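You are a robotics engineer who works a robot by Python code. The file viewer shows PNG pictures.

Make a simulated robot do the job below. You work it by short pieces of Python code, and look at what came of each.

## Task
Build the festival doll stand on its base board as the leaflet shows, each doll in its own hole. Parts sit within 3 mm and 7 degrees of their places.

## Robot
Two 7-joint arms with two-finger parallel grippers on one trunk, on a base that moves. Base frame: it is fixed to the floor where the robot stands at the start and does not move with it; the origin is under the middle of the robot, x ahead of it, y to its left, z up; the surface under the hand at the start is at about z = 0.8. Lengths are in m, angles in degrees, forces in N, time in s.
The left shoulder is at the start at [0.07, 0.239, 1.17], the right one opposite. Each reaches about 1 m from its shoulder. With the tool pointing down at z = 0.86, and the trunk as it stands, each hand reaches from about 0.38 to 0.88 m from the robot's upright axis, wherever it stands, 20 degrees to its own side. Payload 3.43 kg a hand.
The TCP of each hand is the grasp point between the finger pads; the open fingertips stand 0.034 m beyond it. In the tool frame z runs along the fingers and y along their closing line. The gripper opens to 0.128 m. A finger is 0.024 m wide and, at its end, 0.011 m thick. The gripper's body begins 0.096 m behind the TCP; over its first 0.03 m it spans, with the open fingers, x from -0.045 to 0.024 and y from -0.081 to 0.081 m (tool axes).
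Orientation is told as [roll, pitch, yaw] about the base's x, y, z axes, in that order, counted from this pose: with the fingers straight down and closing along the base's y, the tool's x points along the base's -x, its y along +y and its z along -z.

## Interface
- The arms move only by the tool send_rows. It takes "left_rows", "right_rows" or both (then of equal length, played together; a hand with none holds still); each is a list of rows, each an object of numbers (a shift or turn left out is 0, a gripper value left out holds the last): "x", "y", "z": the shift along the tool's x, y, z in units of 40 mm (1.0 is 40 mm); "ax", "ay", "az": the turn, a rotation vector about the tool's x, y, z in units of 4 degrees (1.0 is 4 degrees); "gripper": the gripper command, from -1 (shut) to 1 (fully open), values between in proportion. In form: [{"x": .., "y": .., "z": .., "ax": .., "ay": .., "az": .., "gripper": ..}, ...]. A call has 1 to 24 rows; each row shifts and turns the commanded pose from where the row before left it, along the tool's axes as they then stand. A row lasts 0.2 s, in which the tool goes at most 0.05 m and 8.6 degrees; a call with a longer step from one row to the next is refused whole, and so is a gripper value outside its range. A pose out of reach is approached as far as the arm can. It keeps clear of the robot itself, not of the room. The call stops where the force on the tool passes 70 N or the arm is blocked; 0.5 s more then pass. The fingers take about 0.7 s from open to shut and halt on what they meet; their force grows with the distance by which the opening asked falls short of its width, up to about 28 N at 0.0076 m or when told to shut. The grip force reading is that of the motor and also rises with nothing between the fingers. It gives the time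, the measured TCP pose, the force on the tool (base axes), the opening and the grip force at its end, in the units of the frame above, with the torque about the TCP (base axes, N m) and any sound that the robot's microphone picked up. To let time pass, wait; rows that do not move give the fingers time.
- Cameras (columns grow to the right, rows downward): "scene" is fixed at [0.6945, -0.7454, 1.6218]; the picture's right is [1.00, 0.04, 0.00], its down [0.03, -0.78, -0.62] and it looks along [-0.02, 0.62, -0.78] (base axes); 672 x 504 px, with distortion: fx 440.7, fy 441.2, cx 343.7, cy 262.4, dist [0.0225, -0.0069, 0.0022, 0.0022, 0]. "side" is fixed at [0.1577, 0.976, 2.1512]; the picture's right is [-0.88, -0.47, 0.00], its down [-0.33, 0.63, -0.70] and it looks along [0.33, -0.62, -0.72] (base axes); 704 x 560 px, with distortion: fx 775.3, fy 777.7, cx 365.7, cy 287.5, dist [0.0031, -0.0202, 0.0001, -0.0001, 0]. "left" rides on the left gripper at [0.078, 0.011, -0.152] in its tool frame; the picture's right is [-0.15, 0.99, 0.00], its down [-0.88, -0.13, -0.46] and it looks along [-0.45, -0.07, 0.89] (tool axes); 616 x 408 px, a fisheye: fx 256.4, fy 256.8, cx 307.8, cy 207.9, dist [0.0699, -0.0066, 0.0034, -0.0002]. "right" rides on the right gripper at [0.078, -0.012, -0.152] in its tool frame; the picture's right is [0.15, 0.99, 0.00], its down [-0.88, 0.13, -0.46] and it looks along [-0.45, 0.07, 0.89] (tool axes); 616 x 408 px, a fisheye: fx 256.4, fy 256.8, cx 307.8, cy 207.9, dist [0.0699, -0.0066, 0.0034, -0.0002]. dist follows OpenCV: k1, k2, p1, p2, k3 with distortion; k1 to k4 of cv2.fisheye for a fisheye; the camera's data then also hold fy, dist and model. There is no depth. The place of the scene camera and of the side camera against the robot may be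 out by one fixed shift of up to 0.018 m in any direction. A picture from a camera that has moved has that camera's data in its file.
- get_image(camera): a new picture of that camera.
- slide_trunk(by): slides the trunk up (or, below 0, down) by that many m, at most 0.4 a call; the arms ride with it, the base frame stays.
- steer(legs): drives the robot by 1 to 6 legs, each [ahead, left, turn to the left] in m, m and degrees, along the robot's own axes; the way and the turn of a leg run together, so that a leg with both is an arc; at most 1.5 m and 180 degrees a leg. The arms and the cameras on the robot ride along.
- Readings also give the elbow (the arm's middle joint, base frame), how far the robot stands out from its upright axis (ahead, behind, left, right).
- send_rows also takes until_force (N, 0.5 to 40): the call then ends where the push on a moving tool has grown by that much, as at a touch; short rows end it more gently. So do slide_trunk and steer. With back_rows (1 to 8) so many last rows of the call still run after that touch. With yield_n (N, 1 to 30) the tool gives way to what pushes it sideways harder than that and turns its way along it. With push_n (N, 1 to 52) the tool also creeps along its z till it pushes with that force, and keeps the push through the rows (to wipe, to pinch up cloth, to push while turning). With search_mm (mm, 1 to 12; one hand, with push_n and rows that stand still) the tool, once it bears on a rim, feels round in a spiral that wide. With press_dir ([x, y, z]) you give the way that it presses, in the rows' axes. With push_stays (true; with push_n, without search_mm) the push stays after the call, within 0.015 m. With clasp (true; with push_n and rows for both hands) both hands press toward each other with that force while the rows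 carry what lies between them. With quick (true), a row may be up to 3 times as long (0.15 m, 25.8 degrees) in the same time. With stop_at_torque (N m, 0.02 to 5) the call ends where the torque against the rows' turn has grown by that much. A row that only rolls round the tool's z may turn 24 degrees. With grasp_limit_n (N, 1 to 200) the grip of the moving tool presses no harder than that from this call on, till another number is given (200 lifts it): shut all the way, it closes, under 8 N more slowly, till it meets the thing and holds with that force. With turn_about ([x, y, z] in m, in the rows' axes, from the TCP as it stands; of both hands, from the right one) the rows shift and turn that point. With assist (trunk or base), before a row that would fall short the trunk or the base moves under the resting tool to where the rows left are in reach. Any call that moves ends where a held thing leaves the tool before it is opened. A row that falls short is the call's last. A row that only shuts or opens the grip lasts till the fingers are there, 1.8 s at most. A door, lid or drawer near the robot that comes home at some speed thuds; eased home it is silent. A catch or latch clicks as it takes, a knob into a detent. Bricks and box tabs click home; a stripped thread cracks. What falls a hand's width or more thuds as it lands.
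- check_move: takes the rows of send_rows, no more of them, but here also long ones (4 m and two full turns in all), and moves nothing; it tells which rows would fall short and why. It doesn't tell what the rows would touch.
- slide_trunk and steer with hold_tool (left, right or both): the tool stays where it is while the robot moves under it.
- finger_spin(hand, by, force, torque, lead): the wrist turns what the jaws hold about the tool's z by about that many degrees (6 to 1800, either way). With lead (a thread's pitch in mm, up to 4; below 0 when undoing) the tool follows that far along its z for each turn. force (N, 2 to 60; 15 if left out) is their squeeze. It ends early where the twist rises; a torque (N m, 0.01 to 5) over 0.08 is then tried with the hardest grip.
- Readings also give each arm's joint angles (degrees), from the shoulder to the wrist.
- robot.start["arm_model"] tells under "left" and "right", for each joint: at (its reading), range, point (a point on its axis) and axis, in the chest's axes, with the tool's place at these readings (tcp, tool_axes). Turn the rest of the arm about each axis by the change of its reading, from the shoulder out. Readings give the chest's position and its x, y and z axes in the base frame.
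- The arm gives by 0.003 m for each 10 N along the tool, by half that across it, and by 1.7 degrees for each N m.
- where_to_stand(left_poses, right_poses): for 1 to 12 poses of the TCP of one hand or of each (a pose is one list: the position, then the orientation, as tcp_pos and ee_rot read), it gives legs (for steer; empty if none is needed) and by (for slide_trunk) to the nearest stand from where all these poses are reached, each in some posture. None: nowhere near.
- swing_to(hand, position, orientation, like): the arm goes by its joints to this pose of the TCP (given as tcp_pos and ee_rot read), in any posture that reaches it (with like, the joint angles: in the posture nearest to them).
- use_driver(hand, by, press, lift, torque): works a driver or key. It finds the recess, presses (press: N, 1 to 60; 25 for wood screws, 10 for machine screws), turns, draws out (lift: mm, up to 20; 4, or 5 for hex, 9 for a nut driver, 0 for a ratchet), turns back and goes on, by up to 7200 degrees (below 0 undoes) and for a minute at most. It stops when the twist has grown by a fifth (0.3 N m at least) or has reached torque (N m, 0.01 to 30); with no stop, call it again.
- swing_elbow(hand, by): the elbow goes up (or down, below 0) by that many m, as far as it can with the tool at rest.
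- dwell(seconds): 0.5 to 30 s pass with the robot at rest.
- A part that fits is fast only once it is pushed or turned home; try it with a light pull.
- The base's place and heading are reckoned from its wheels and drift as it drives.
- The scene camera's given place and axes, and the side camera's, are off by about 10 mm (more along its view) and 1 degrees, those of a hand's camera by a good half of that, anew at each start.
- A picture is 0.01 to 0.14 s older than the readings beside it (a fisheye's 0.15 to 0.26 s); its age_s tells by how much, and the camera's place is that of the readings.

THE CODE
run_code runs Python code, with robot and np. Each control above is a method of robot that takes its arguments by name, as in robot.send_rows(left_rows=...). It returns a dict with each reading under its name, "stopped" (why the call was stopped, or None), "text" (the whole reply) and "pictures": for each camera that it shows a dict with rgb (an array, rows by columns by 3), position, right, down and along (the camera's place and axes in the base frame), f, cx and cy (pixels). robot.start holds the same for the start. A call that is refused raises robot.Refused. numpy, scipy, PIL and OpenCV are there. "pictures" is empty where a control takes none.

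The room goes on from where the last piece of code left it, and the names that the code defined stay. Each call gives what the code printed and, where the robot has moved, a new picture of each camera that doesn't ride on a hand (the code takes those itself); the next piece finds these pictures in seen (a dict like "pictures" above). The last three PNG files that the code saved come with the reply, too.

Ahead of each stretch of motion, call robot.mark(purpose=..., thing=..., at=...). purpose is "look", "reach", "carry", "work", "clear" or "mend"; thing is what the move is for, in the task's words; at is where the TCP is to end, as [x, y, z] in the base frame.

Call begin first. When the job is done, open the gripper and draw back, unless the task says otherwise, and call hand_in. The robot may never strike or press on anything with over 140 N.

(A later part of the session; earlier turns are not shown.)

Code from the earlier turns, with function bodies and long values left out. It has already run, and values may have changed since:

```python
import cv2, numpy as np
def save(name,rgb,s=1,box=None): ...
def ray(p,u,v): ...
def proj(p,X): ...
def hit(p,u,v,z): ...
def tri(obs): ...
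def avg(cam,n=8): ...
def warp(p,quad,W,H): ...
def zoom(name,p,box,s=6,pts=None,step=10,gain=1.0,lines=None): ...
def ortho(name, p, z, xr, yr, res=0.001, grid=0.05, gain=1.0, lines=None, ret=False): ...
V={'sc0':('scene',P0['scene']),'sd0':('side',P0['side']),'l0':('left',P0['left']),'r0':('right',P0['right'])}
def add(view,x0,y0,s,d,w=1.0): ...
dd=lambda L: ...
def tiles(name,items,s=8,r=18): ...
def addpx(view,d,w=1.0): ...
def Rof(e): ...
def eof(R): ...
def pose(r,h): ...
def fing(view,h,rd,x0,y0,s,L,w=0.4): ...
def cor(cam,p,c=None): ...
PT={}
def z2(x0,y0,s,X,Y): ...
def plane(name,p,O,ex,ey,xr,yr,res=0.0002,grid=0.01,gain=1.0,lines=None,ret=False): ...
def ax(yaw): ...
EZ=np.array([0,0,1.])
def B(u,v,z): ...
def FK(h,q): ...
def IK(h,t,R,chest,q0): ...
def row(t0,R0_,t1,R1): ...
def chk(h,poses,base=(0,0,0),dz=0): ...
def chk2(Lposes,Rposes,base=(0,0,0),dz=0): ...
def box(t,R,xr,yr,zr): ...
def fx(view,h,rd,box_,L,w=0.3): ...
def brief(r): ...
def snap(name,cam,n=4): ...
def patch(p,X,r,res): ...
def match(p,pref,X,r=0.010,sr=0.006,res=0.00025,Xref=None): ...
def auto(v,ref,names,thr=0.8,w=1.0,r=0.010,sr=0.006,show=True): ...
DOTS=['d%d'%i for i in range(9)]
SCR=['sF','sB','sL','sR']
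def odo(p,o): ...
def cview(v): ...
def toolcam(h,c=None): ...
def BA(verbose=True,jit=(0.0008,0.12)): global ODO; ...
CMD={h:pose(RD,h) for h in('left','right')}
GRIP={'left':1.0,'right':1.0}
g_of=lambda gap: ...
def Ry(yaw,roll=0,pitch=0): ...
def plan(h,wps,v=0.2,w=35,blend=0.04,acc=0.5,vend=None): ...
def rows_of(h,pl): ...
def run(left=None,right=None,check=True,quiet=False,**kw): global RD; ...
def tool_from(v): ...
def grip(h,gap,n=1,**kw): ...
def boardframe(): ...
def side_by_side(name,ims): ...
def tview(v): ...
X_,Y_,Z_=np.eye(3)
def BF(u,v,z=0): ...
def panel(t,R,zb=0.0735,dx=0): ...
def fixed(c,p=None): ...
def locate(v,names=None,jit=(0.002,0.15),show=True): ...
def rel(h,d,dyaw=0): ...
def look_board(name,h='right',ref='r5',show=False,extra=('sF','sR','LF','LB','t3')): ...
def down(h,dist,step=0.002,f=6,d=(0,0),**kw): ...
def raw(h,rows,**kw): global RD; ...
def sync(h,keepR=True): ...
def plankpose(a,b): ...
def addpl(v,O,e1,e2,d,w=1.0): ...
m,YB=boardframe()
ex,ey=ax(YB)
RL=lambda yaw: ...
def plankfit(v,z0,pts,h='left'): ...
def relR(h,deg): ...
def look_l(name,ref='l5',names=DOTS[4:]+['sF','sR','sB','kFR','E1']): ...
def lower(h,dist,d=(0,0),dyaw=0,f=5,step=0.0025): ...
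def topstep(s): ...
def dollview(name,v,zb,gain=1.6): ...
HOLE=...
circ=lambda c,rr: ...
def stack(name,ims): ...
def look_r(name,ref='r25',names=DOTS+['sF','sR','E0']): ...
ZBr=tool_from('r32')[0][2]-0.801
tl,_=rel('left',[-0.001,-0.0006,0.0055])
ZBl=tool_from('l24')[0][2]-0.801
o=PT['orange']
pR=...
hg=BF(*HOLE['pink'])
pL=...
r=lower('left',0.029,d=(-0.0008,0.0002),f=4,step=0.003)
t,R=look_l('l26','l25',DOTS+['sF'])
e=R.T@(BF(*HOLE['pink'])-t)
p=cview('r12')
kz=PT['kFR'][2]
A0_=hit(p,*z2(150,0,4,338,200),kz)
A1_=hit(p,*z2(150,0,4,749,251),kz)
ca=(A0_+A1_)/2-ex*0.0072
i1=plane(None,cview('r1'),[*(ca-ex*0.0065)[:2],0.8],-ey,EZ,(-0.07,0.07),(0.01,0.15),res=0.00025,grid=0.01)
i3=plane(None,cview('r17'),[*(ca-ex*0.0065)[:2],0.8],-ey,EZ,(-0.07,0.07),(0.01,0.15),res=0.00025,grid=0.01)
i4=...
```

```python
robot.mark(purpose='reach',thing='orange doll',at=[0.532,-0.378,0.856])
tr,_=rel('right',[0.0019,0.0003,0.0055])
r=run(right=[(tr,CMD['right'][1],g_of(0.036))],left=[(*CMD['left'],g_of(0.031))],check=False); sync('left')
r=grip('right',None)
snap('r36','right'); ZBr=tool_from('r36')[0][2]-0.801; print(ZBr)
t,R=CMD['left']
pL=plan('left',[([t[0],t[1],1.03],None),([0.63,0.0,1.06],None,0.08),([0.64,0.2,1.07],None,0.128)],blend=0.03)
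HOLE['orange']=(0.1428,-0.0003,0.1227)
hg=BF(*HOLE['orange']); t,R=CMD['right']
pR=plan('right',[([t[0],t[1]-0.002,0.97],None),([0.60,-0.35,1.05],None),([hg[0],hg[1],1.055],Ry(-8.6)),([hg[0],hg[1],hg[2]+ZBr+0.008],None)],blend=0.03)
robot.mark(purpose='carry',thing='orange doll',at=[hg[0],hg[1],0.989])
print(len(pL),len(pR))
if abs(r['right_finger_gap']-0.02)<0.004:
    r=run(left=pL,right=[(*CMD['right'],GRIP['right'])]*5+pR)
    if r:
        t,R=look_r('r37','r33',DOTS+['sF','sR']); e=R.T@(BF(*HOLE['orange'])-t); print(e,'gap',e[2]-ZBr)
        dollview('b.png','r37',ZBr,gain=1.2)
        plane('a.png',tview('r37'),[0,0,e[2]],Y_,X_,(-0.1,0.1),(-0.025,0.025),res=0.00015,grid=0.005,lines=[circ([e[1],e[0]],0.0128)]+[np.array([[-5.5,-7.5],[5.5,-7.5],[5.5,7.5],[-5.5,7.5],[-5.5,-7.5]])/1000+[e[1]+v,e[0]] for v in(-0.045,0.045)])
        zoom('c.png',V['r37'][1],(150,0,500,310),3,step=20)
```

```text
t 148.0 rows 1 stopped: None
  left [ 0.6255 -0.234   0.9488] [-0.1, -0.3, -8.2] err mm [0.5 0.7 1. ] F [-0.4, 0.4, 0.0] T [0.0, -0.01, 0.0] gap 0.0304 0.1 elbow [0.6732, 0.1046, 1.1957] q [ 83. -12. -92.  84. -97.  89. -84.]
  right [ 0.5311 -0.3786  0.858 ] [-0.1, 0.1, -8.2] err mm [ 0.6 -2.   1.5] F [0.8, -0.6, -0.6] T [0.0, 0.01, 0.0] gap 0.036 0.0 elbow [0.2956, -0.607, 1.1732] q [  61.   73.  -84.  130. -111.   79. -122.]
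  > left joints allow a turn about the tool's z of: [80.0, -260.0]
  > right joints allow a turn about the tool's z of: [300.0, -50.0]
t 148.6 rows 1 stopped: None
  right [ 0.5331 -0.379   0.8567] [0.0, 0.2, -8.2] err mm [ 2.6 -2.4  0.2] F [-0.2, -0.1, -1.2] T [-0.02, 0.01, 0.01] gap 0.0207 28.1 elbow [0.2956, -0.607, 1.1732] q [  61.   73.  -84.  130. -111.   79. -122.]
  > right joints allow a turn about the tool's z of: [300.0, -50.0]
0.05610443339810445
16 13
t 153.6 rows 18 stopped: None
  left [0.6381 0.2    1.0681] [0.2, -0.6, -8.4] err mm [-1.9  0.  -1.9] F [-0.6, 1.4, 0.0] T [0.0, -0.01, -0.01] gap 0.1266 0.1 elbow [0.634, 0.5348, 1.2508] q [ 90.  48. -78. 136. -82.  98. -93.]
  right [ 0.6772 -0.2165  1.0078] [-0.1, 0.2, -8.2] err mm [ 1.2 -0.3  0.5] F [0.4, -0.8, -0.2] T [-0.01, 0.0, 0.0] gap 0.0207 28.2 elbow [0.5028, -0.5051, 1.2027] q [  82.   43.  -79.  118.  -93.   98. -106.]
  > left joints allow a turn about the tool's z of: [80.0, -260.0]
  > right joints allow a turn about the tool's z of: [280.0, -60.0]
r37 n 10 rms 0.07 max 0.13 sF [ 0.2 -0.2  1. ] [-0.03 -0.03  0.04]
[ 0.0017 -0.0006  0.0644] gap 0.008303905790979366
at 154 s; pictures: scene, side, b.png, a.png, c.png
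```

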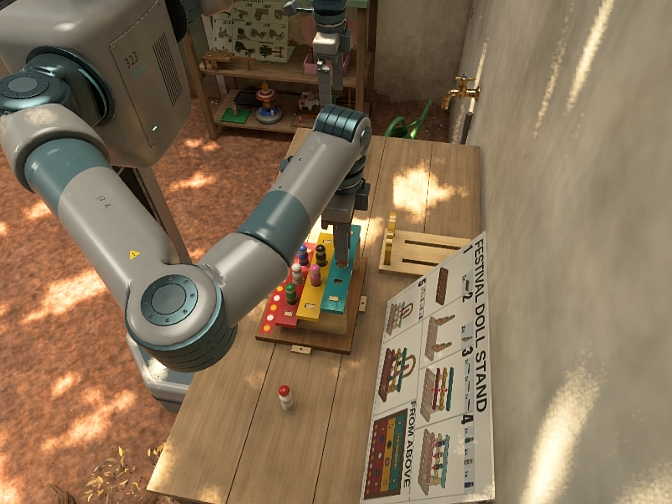

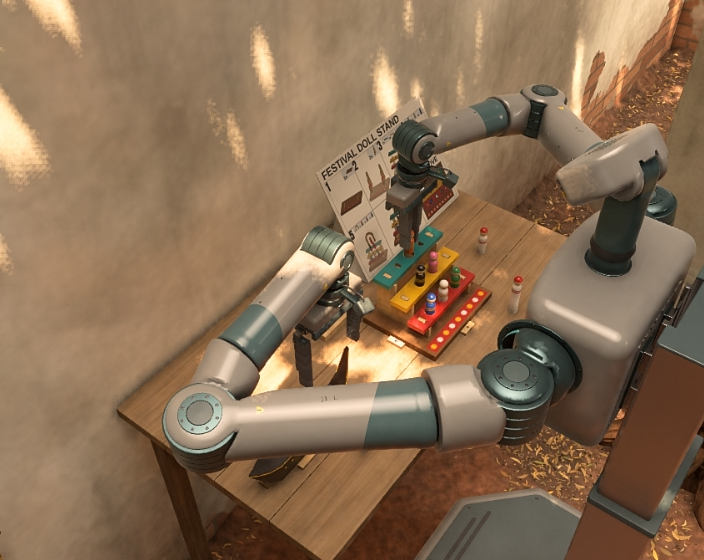

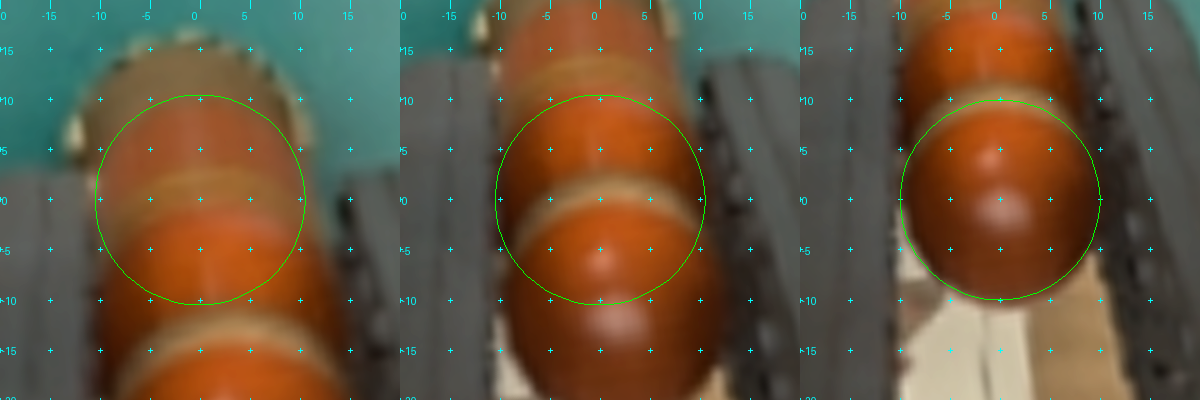

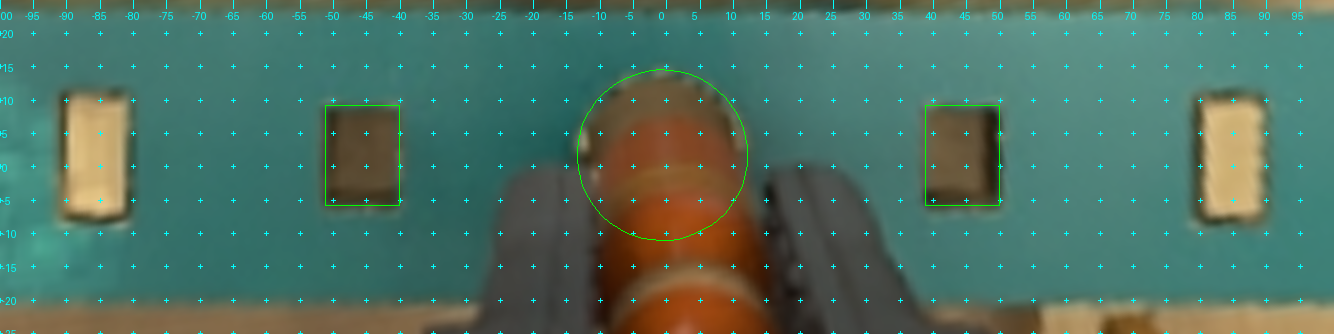

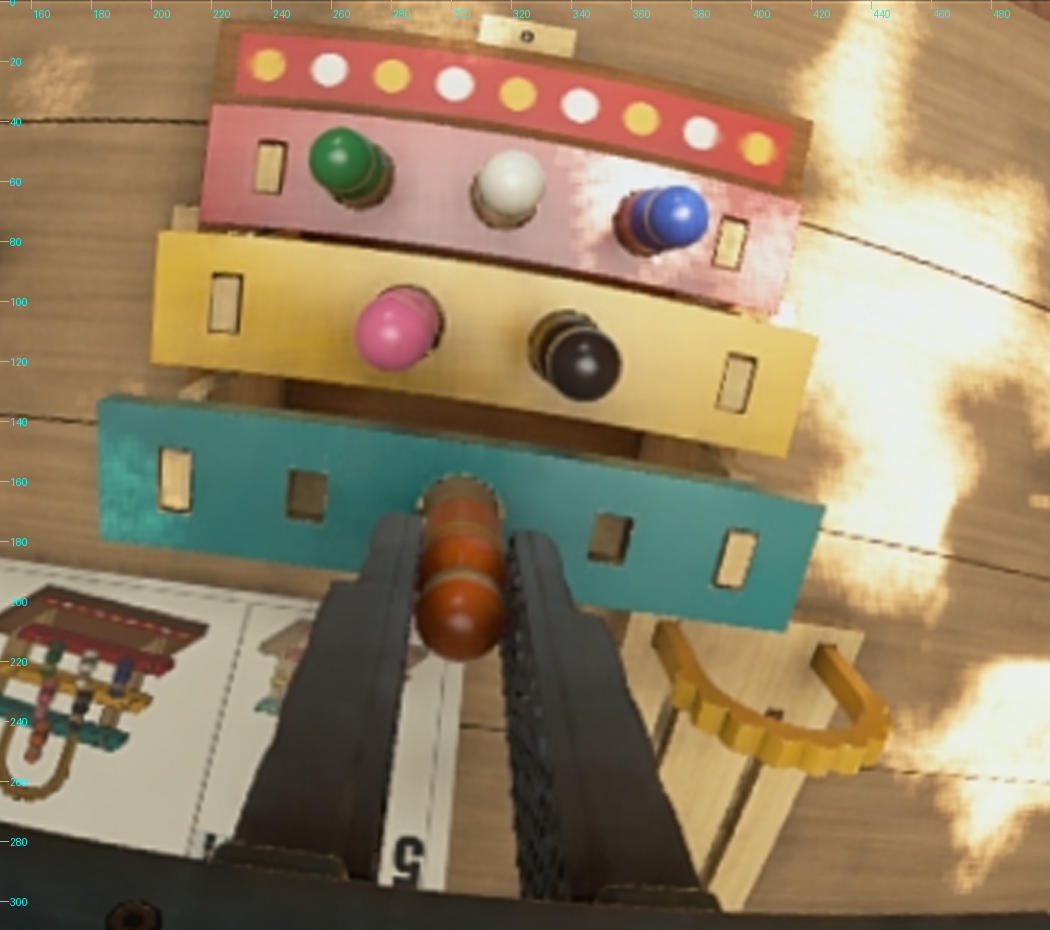

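```python
r=lower('right',0.026,d=(0.0015,-0.0007),f=4,step=0.003)
t,R=look_r('r38','r37',DOTS+['sF']); e=R.T@(BF(*HOLE['orange'])-t); print(e,'depth',ZBr-e[2])
dollview('a.png','r38',ZBr,gain=1.2)
plane('b.png',cview('r37'),[*(ca-ex*0.0068)[:2],0.8],-ey,EZ,(-0.07,0.07),(0.01,0.15),res=0.00015,grid=0.01)
```

```text
t 155.8 rows 9 stopped: stopped in row 9 (right hand): the force on the tool changed by as much as was asked; the commanded pose now lies on the row's line, as far along as the tool got
  right [ 0.6741 -0.2168  0.9898] [-0.1, 0.2, -8.2] err mm [0. 0. 0.] F [-1.2, 0.4, 0.6] T [-0.03, -0.01, 0.02] gap 0.0207 27.8 elbow [0.5025, -0.5045, 1.1898] q [  80.   43.  -80.  118.  -95.   97. -106.]
  > right joints allow a turn about the tool's z of: [280.0, -60.0]
  > stopped in row 9 (right hand): the force on the tool changed by as much as was asked; the commanded pose now lies on the row's line, as far along as the tool got
r38 n 10 rms 0.05 max 0.09 d5 [ 0.8 -0.6  1.7] [-0.01 -0.05  0.12]
[-0.      0.0007  0.0454] depth 0.010706807207304776
at 156 s; pictures: scene, side, a.png, b.png
```

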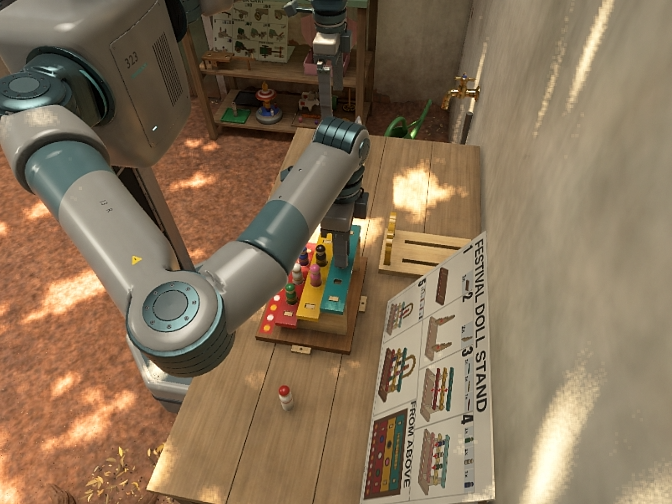

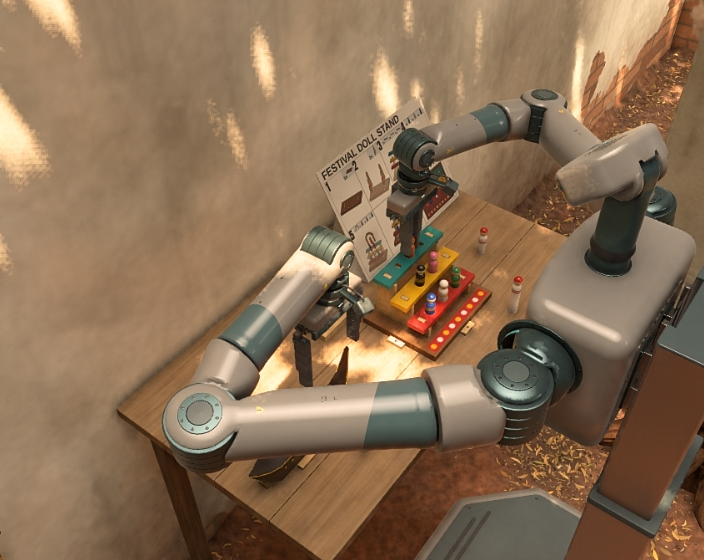

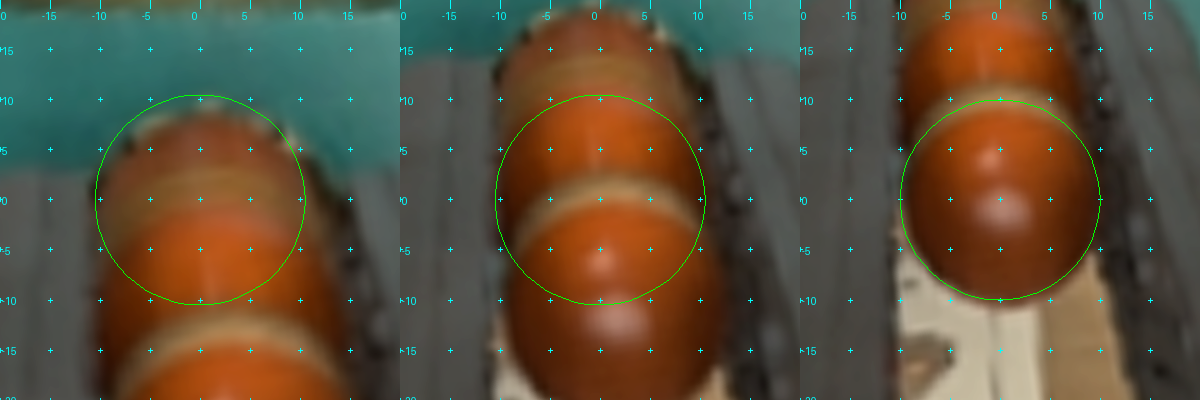

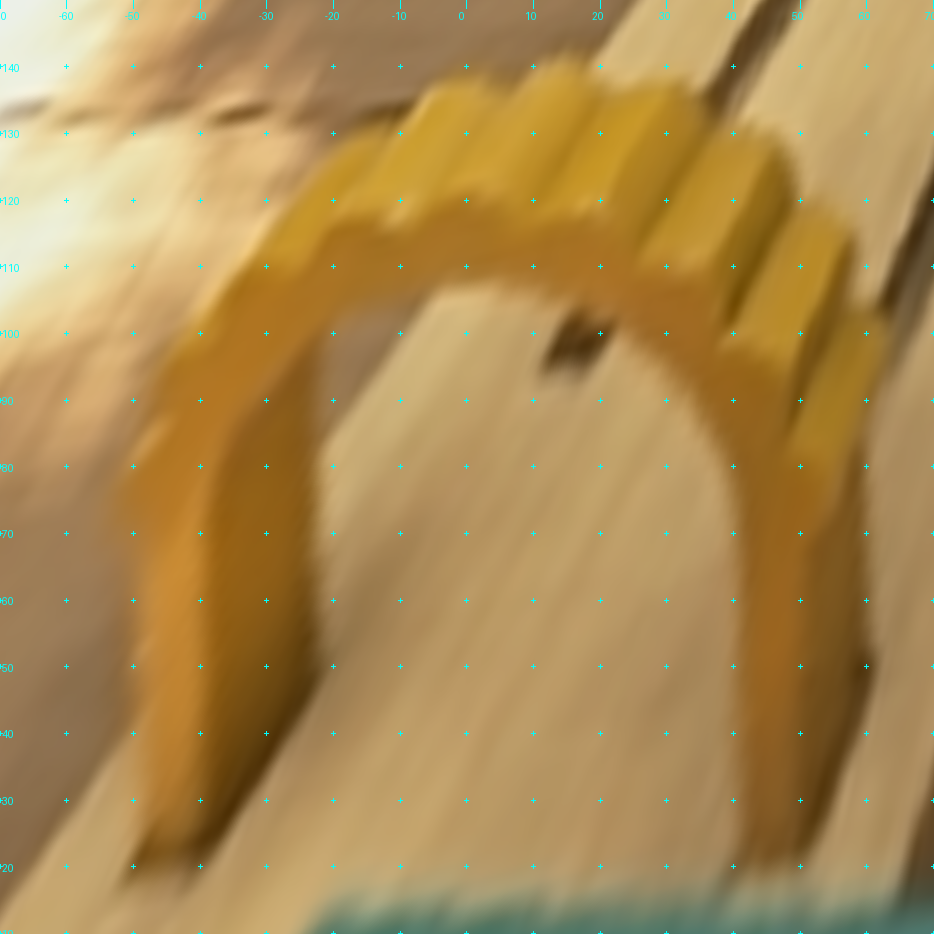

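```python
robot.mark(purpose='clear',thing='orange doll',at=[0.675,-0.217,1.05])
r=grip('right',0.033); sync('right')
ca2=ca-ey*0.0007; t,R=CMD['right']
pl=plan('right',[([t[0],t[1],1.06],None),([ca2[0]-0.01,ca2[1]-0.015,1.04],Ry(-88),0.04),([ca2[0],ca2[1],0.995],Ry(-98.7)),([ca2[0],ca2[1],0.962],None)],blend=0.02,w=40)
robot.mark(purpose='reach',thing='arch',at=[ca2[0],ca2[1],0.932])
r=run(right=pl)
snap('r39','right'); t,R=tool_from('r39'); print(t,eof(R),R.T@(ca2-t))
zoom('a.png',V['r39'][1],(100,20,520,310),3,step=20,pts=proj(cview('r39'),np.array([PT[k] for k in DOTS+SCR+['kFR','kFL']])))
q=tview('r39')
side_by_side('b.png',[plane(None,q,[0,0,t[2]-z],Y_,X_,(-0.02,0.02),(-0.06,0.07),res=0.00012,grid=0.005) for z in(0.820,0.876,0.919)])
```

```text
t 156.4 rows 1 stopped: None
  right [ 0.674  -0.2169  0.9899] [-0.1, 0.2, -8.2] err mm [-0.1 -0.1  0.1] F [-0.8, 0.4, -0.4] T [0.03, 0.0, 0.03] gap 0.0328 0.0 elbow [0.5025, -0.5045, 1.1898] q [  80.   43.  -80.  118.  -95.   97. -106.]
  > right joints allow a turn about the tool's z of: [280.0, -60.0]
t 160.5 rows 17 stopped: None
  right [ 0.7838 -0.0698  0.9601] [0.1, -0.3, -98.4] err mm [-0.1  1.1 -1.9] F [0.3, -0.7, 0.2] T [-0.02, -0.03, -0.03] gap 0.0408 0.0 elbow [0.6036, -0.3583, 1.1769] q [  80.   19.  -83.   93. -100.   95.  -17.]
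  > right joints allow a turn about the tool's z of: [190.0, -150.0]
[ 0.7842 -0.0721  0.9599] [  0.156   -0.3805 -98.2965] [ 0.0021 -0.0009  0.14  ]
at 160 s; pictures: scene, side, a.png, b.png
```

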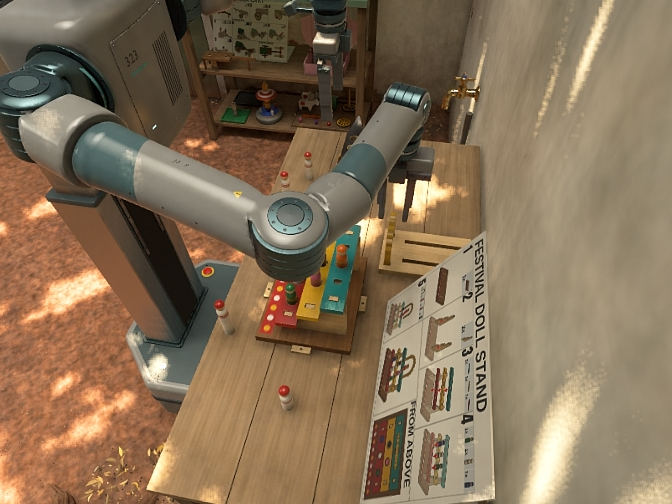

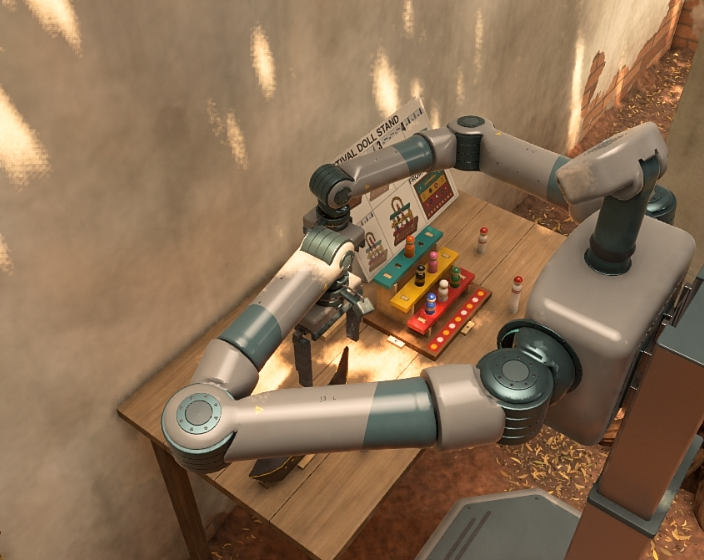

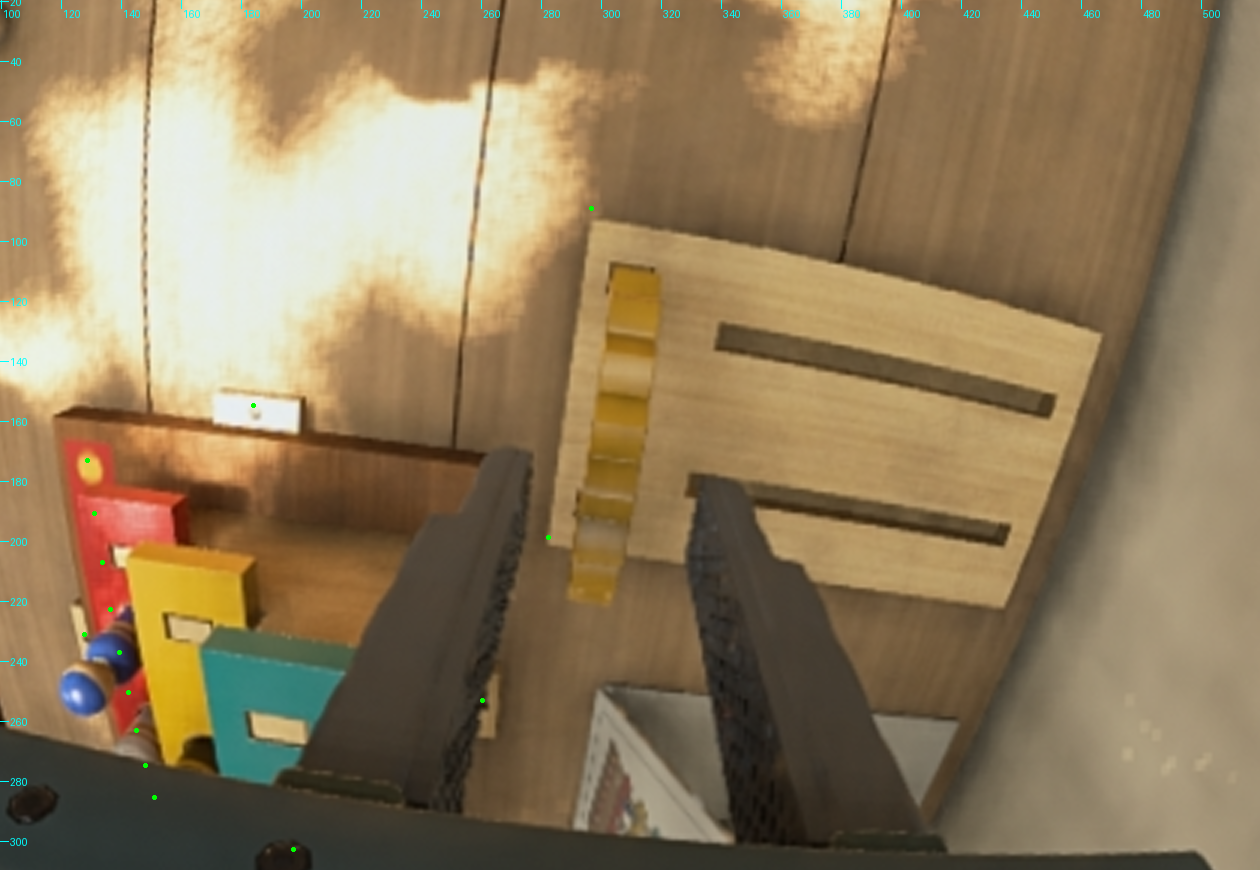

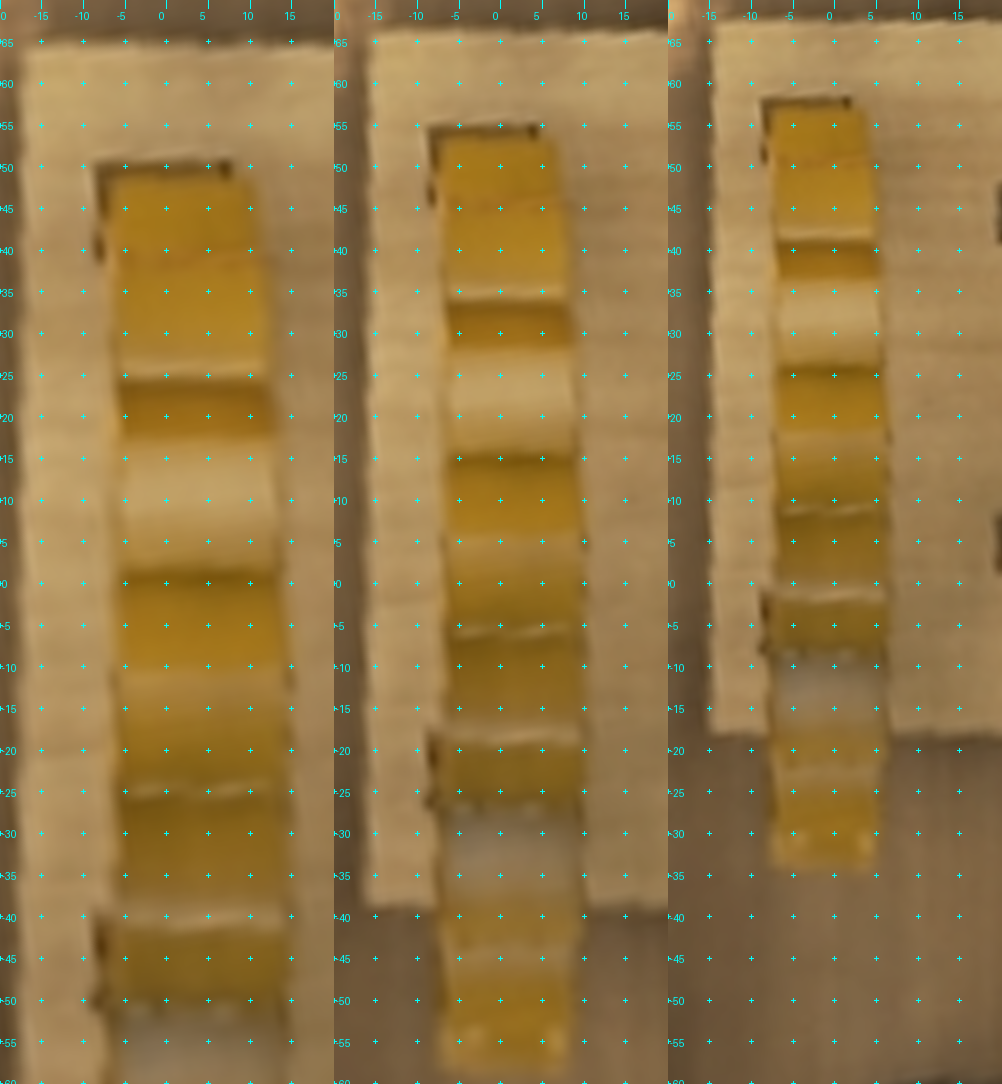

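```python
t1,_=rel('right',[-0.0003,-0.0003,0.0275])
r=run(right=plan('right',[(t1,None,0.03)],v=0.1))
r=grip('right',None)
snap('r40','right'); t,R=tool_from('r40'); print(t,eof(R))
q=tview('r40')
side_by_side('b.png',[plane(None,q,[0,0,t[2]-z],Y_,X_,(-0.02,0.02),(-0.06,0.07),res=0.00012,grid=0.005) for z in(0.820,0.876,0.919)])
```

```text
t 162.0 rows 3 stopped: None
  right [ 0.7836 -0.0709  0.9332] [-0.1, -0.4, -98.3] err mm [ 0.1  0.3 -1.3] F [-0.5, -0.7, -1.2] T [0.05, 0.04, -0.02] gap 0.03 0.1 elbow [0.603, -0.3576, 1.1626] q [  78.   19.  -84.   92. -102.   93.  -18.]
  > right joints allow a turn about the tool's z of: [200.0, -150.0]
t 163.4 rows 1 stopped: None
  right [ 0.7834 -0.0709  0.9331] [-0.1, -0.4, -98.3] err mm [-0.1  0.3 -1.4] F [-0.1, -0.6, -0.2] T [0.03, 0.03, 0.01] gap 0.0131 27.8 elbow [0.603, -0.3576, 1.1626] q [  78.   19.  -84.   92. -102.   93.  -18.]
  > right joints allow a turn about the tool's z of: [200.0, -150.0]
[ 0.7828 -0.0721  0.933 ] [ -0.1388  -0.5537 -98.3725]
at 163 s; pictures: scene, side, b.png
```

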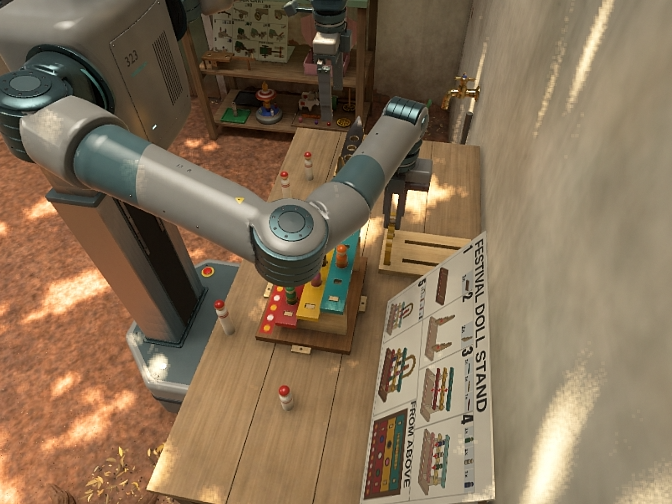

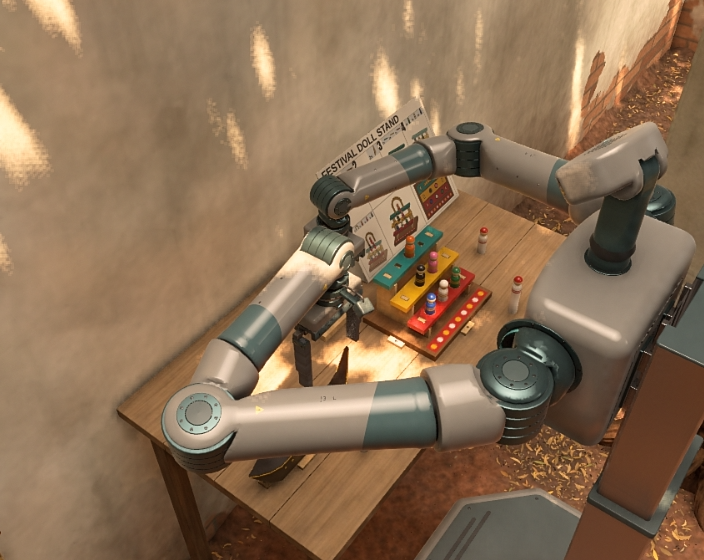

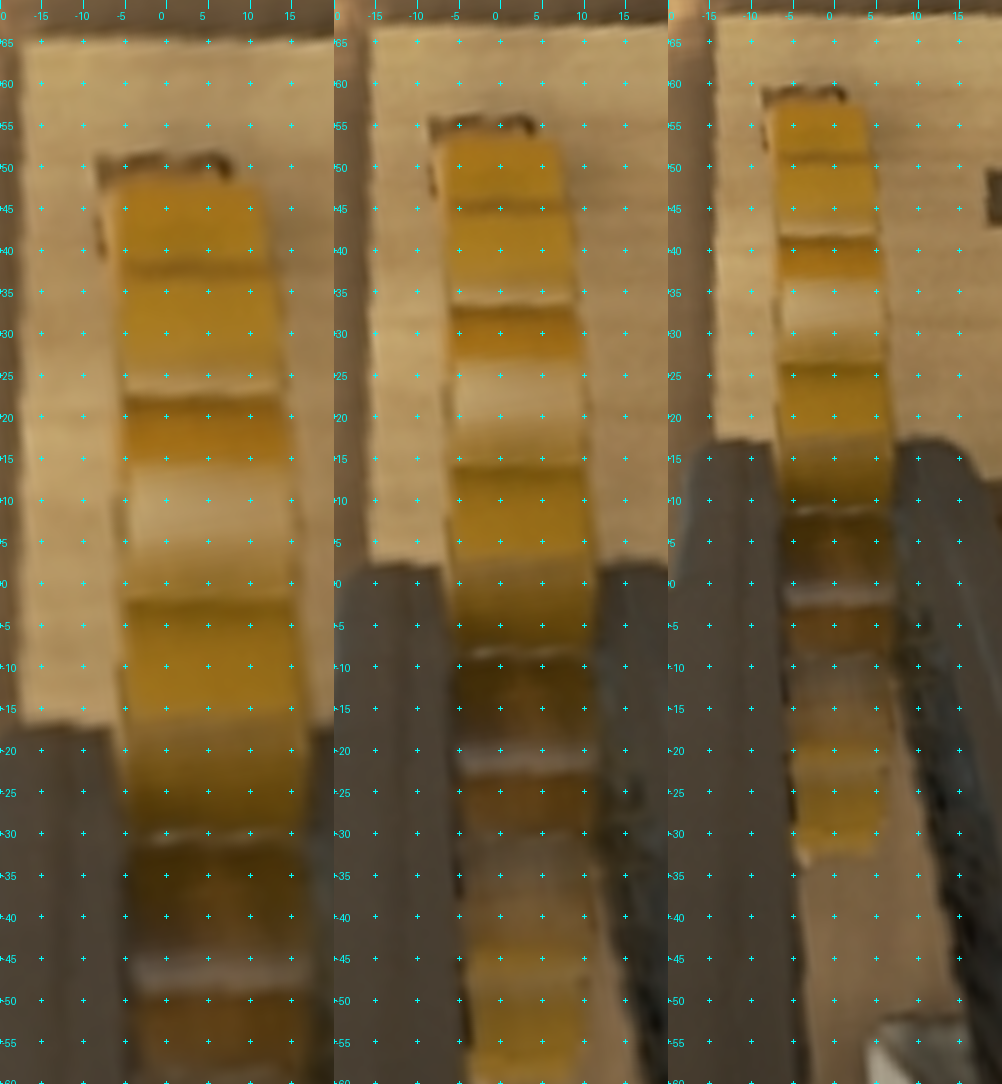

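```python
t,R=CMD['right']; tg=BF(0.143,-0.0003); bk=BF(0.20,0)
robot.mark(purpose='carry',thing='arch',at=[tg[0],tg[1],1.056])
r=run(right=plan('right',[([t[0],t[1],0.957],None)],v=0.06))
if r and not r['stopped'] and abs(r['right_wrist_force'][2])<3:
    r=run(right=plan('right',[([t[0],t[1],1.04],None),([*BF(0.215,0.05)[:2],1.098],Ry(-98.85)),([bk[0],bk[1],1.098],None),([tg[0],tg[1],1.098],None),([tg[0],tg[1],1.08],None)],blend=0.025,v=0.16))
    snap('r41','right')
    zoom('a.png',V['r41'][1],(130,20,480,310),3.5,step=20,pts=proj(cview('r41'),np.array([PT[k] for k in DOTS+SCR+['kFR','kFL']])))
    t,R=tool_from('r41'); print(t,eof(R))
    q=tview('r41')
    side_by_side('b.png',[plane(None,q,[0,0,z],Y_,X_,(-0.025,0.025),(-0.06,0.1),res=0.00014,grid=0.005) for z in(t[2]-0.9432,0.123,0.014)])
```

```text
t 164.5 rows 3 stopped: None
  right [ 0.7842 -0.0699  0.9557] [-0.1, -0.4, -98.3] err mm [ 0.7  1.3 -1.3] F [0.7, -0.2, -0.1] T [0.0, 0.01, -0.03] gap 0.0131 28.2 elbow [0.6037, -0.3582, 1.175] q [  80.   19.  -83.   93. -100.   94.  -17.]
  > right joints allow a turn about the tool's z of: [190.0, -150.0]
t 168.1 rows 12 stopped: None
  right [ 0.6775 -0.2142  1.0797] [-0.1, -0.4, -98.8] err mm [ 1.3  2.  -0.3] F [-1.0, 0.6, 0.2] T [0.02, 0.01, -0.01] gap 0.0131 28.4 elbow [0.5126, -0.5026, 1.2515] q [ 91.  43. -79. 117. -84. 100. -15.]
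  > right joints allow a turn about the tool's z of: [190.0, -150.0]
[ 0.6784 -0.2158  1.0799] [ -0.0032  -0.2591 -98.7552]
at 168 s; pictures: scene, side, a.png, b.png
```

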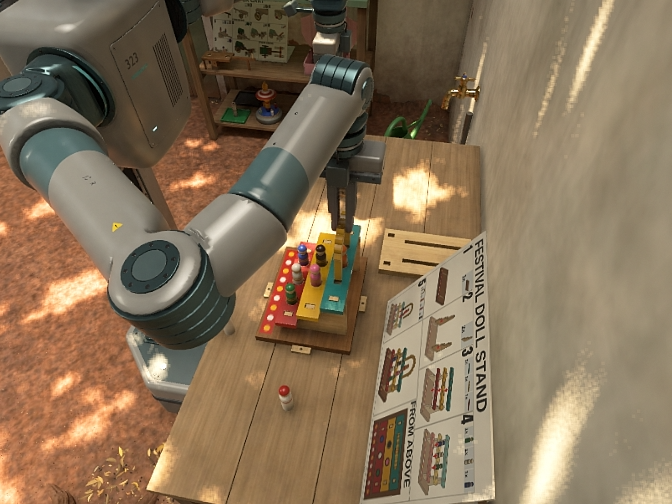

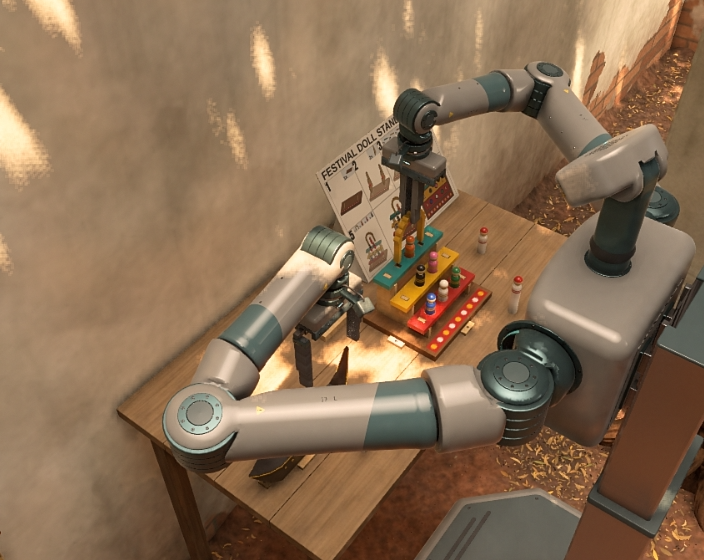

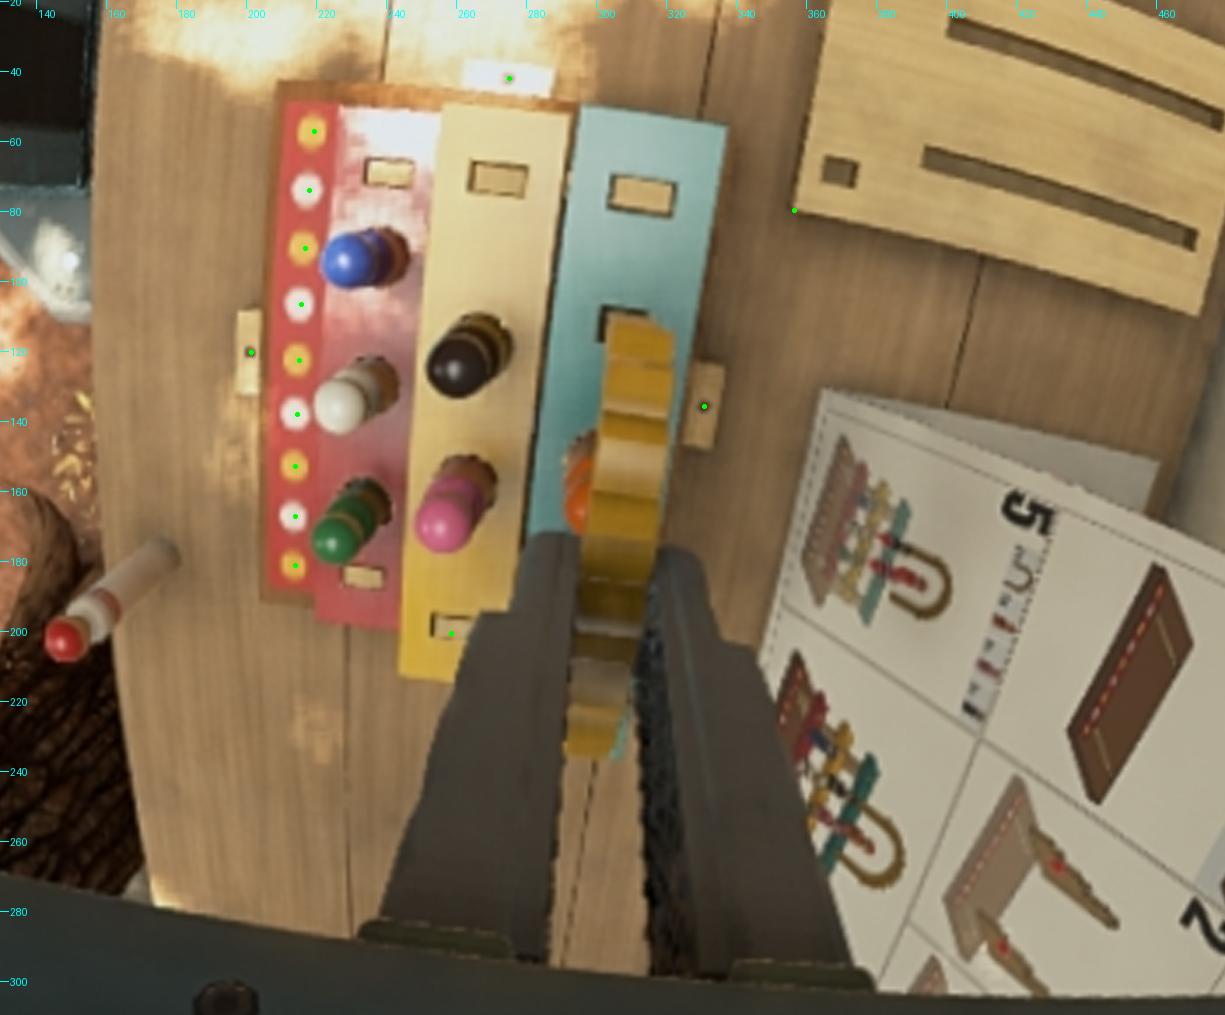

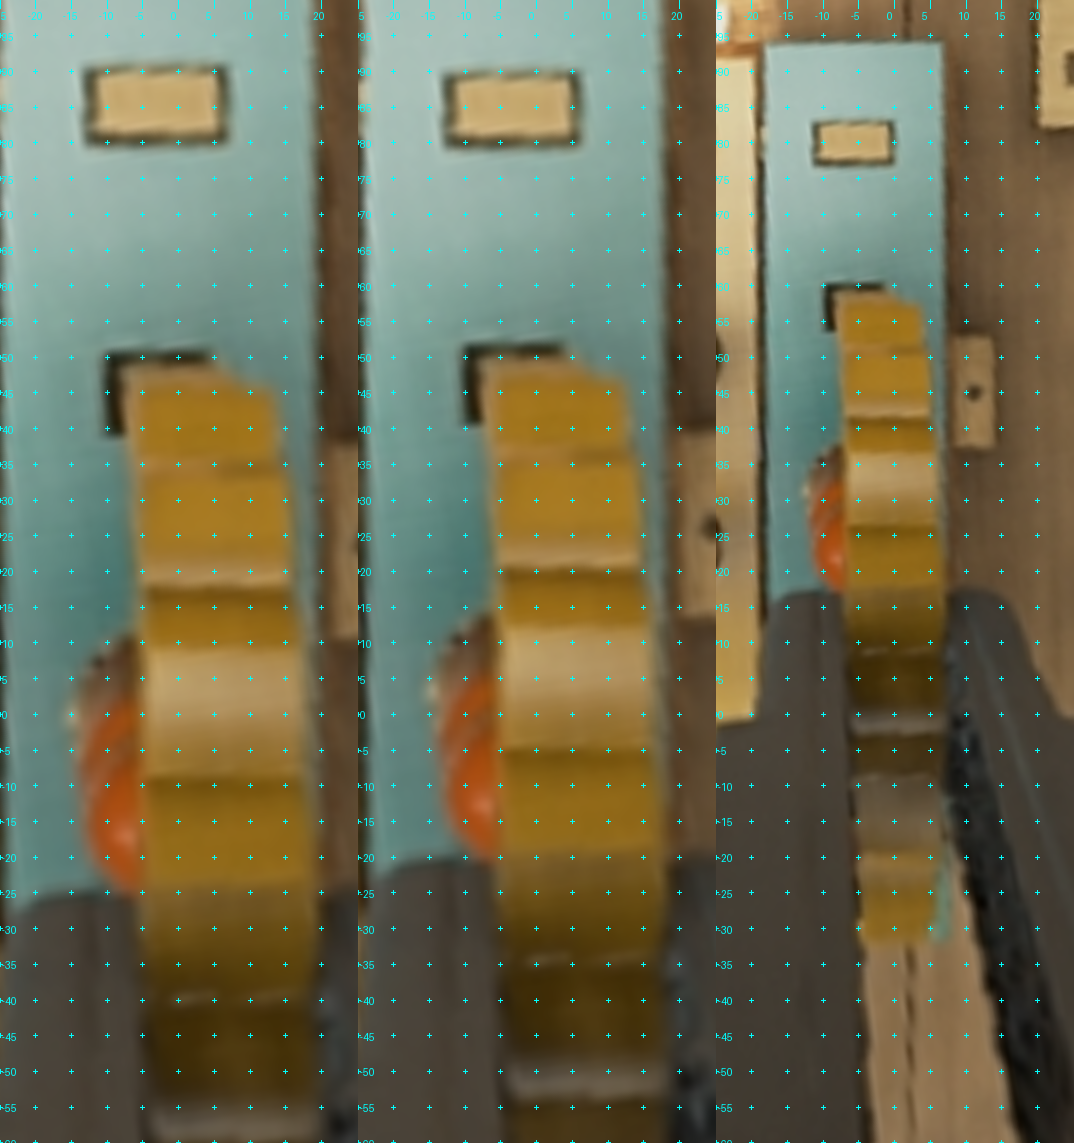

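```python
auto('r41','r37',DOTS+['sF'],r=0.009,thr=0.8); auto('r41','r14',['sB'],r=0.006,thr=0.6)
# left tabs as further points, from the last view over the top plank
p=cview('r37')
for k,px,z in(('G0',(730,243),0.0427),('G1',(737,383),0.0827),('G2',(736,560),0.1227)):
    PT[k]=hit(p,*z2(150,0,3,*px),m[2]+z); print(k,[(PT[k]-m)@ex,(PT[k]-m)@ey])
auto('r41','r37',['G1','G2'],r=0.013,thr=0.6); add('r41',130,20,3.5,dict(kFR=(793,211),E0=(362,577)),0.4)
t,R=locate('r41'); print(t,eof(R))
AH=[BF(0.143,-0.0003+s*0.045,0.1227) for s in(1,-1)]
for a_ in AH: print(R.T@(a_-t))
zh=(R.T@(AH[0]-t))[2]
q=tview('r41')
side_by_side('b.png',[plane(None,q,[0,0,z],Y_,X_,(-0.017,0.017),(0.03,0.06),res=0.00006,grid=0.005,gain=1.3) for z in(zh,0.123)])
```

```text
r41 d0(-1.2,0.6|0.99) d1(-1.2,0.6|0.99) d2(-1.6,0.6|0.88) d3(-1.3,0.4|0.98) d4(-1.4,0.4|0.98) d5(-1.3,0.3|0.98) d6(-1.2,0.3|0.97) d7(-1.5,0.2|0.97) d8(-1.3,0.1|0.97) sF(-1.5,0.6|0.93)
r41 sB(-1.2,1.1|0.74)
G0 [np.float64(0.046489611202245526), np.float64(0.08519461051374244)]
G1 [np.float64(0.09429282801405783), np.float64(0.08560667382941976)]
G2 [np.float64(0.143053092258577), np.float64(0.08521428554022195)]
r41 G1(-0.7,0.6|0.83)
r41 n 14 rms 0.23 max 0.55 E0 [-0.2  0.4  0.6] [-0.    0.14  0.09]
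[ 0.6786 -0.2164  1.0795] [  0.1669  -0.2351 -98.7738]
[ 0.0454 -0.0031  0.1361]
[-0.0446 -0.0027  0.1365]
at 168 s; pictures: b.png
```

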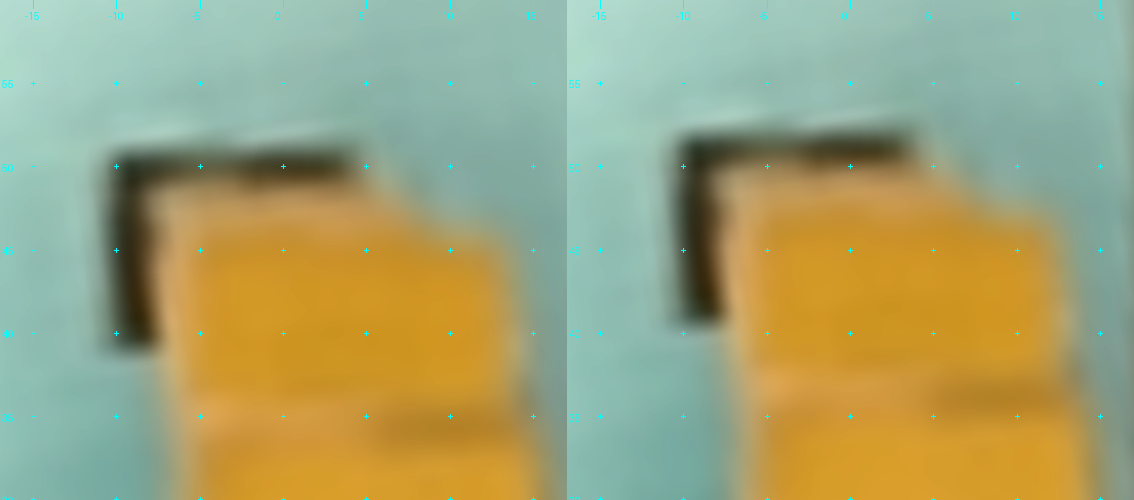

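```python
t1,_=rel('right',[-0.0003,-0.0018,0.009])
r=run(right=plan('right',[(t1,None)],v=0.05))
NR=DOTS+['sF','sB','G1','G2','kFR']
t,R=look_r('r42','r41',NR); print(t,eof(R))
for a_ in AH: print(R.T@(a_-t))
zh=(R.T@(AH[0]-t))[2]
q=tview('r42')
side_by_side('b.png',[plane(None,q,[0,0,z],Y_,X_,(-0.017,0.017),(0.03,0.06),res=0.00006,grid=0.005,gain=1.3) for z in(zh,0.123)])
```

```text
t 168.9 rows 2 stopped: None
  right [ 0.6764 -0.2164  1.0699] [0.0, -0.4, -98.8] err mm [ 2.1 -0.2 -1.1] F [0.1, 0.1, 0.6] T [0.02, -0.02, -0.02] gap 0.0131 28.5 elbow [0.5063, -0.5057, 1.2494] q [ 90.  43. -79. 118. -85. 100. -15.]
  > right joints allow a turn about the tool's z of: [190.0, -150.0]
r42 n 14 rms 0.08 max 0.12 d7 [ 1.6 -0.5 -1.9] [ 0.05 -0.04  0.05]
[ 0.6767 -0.2158  1.0712] [  0.139   -0.276  -98.7946]
[ 0.0451 -0.001   0.1277]
[-0.0449 -0.0006  0.1282]
at 169 s; pictures: scene, side, b.png
```

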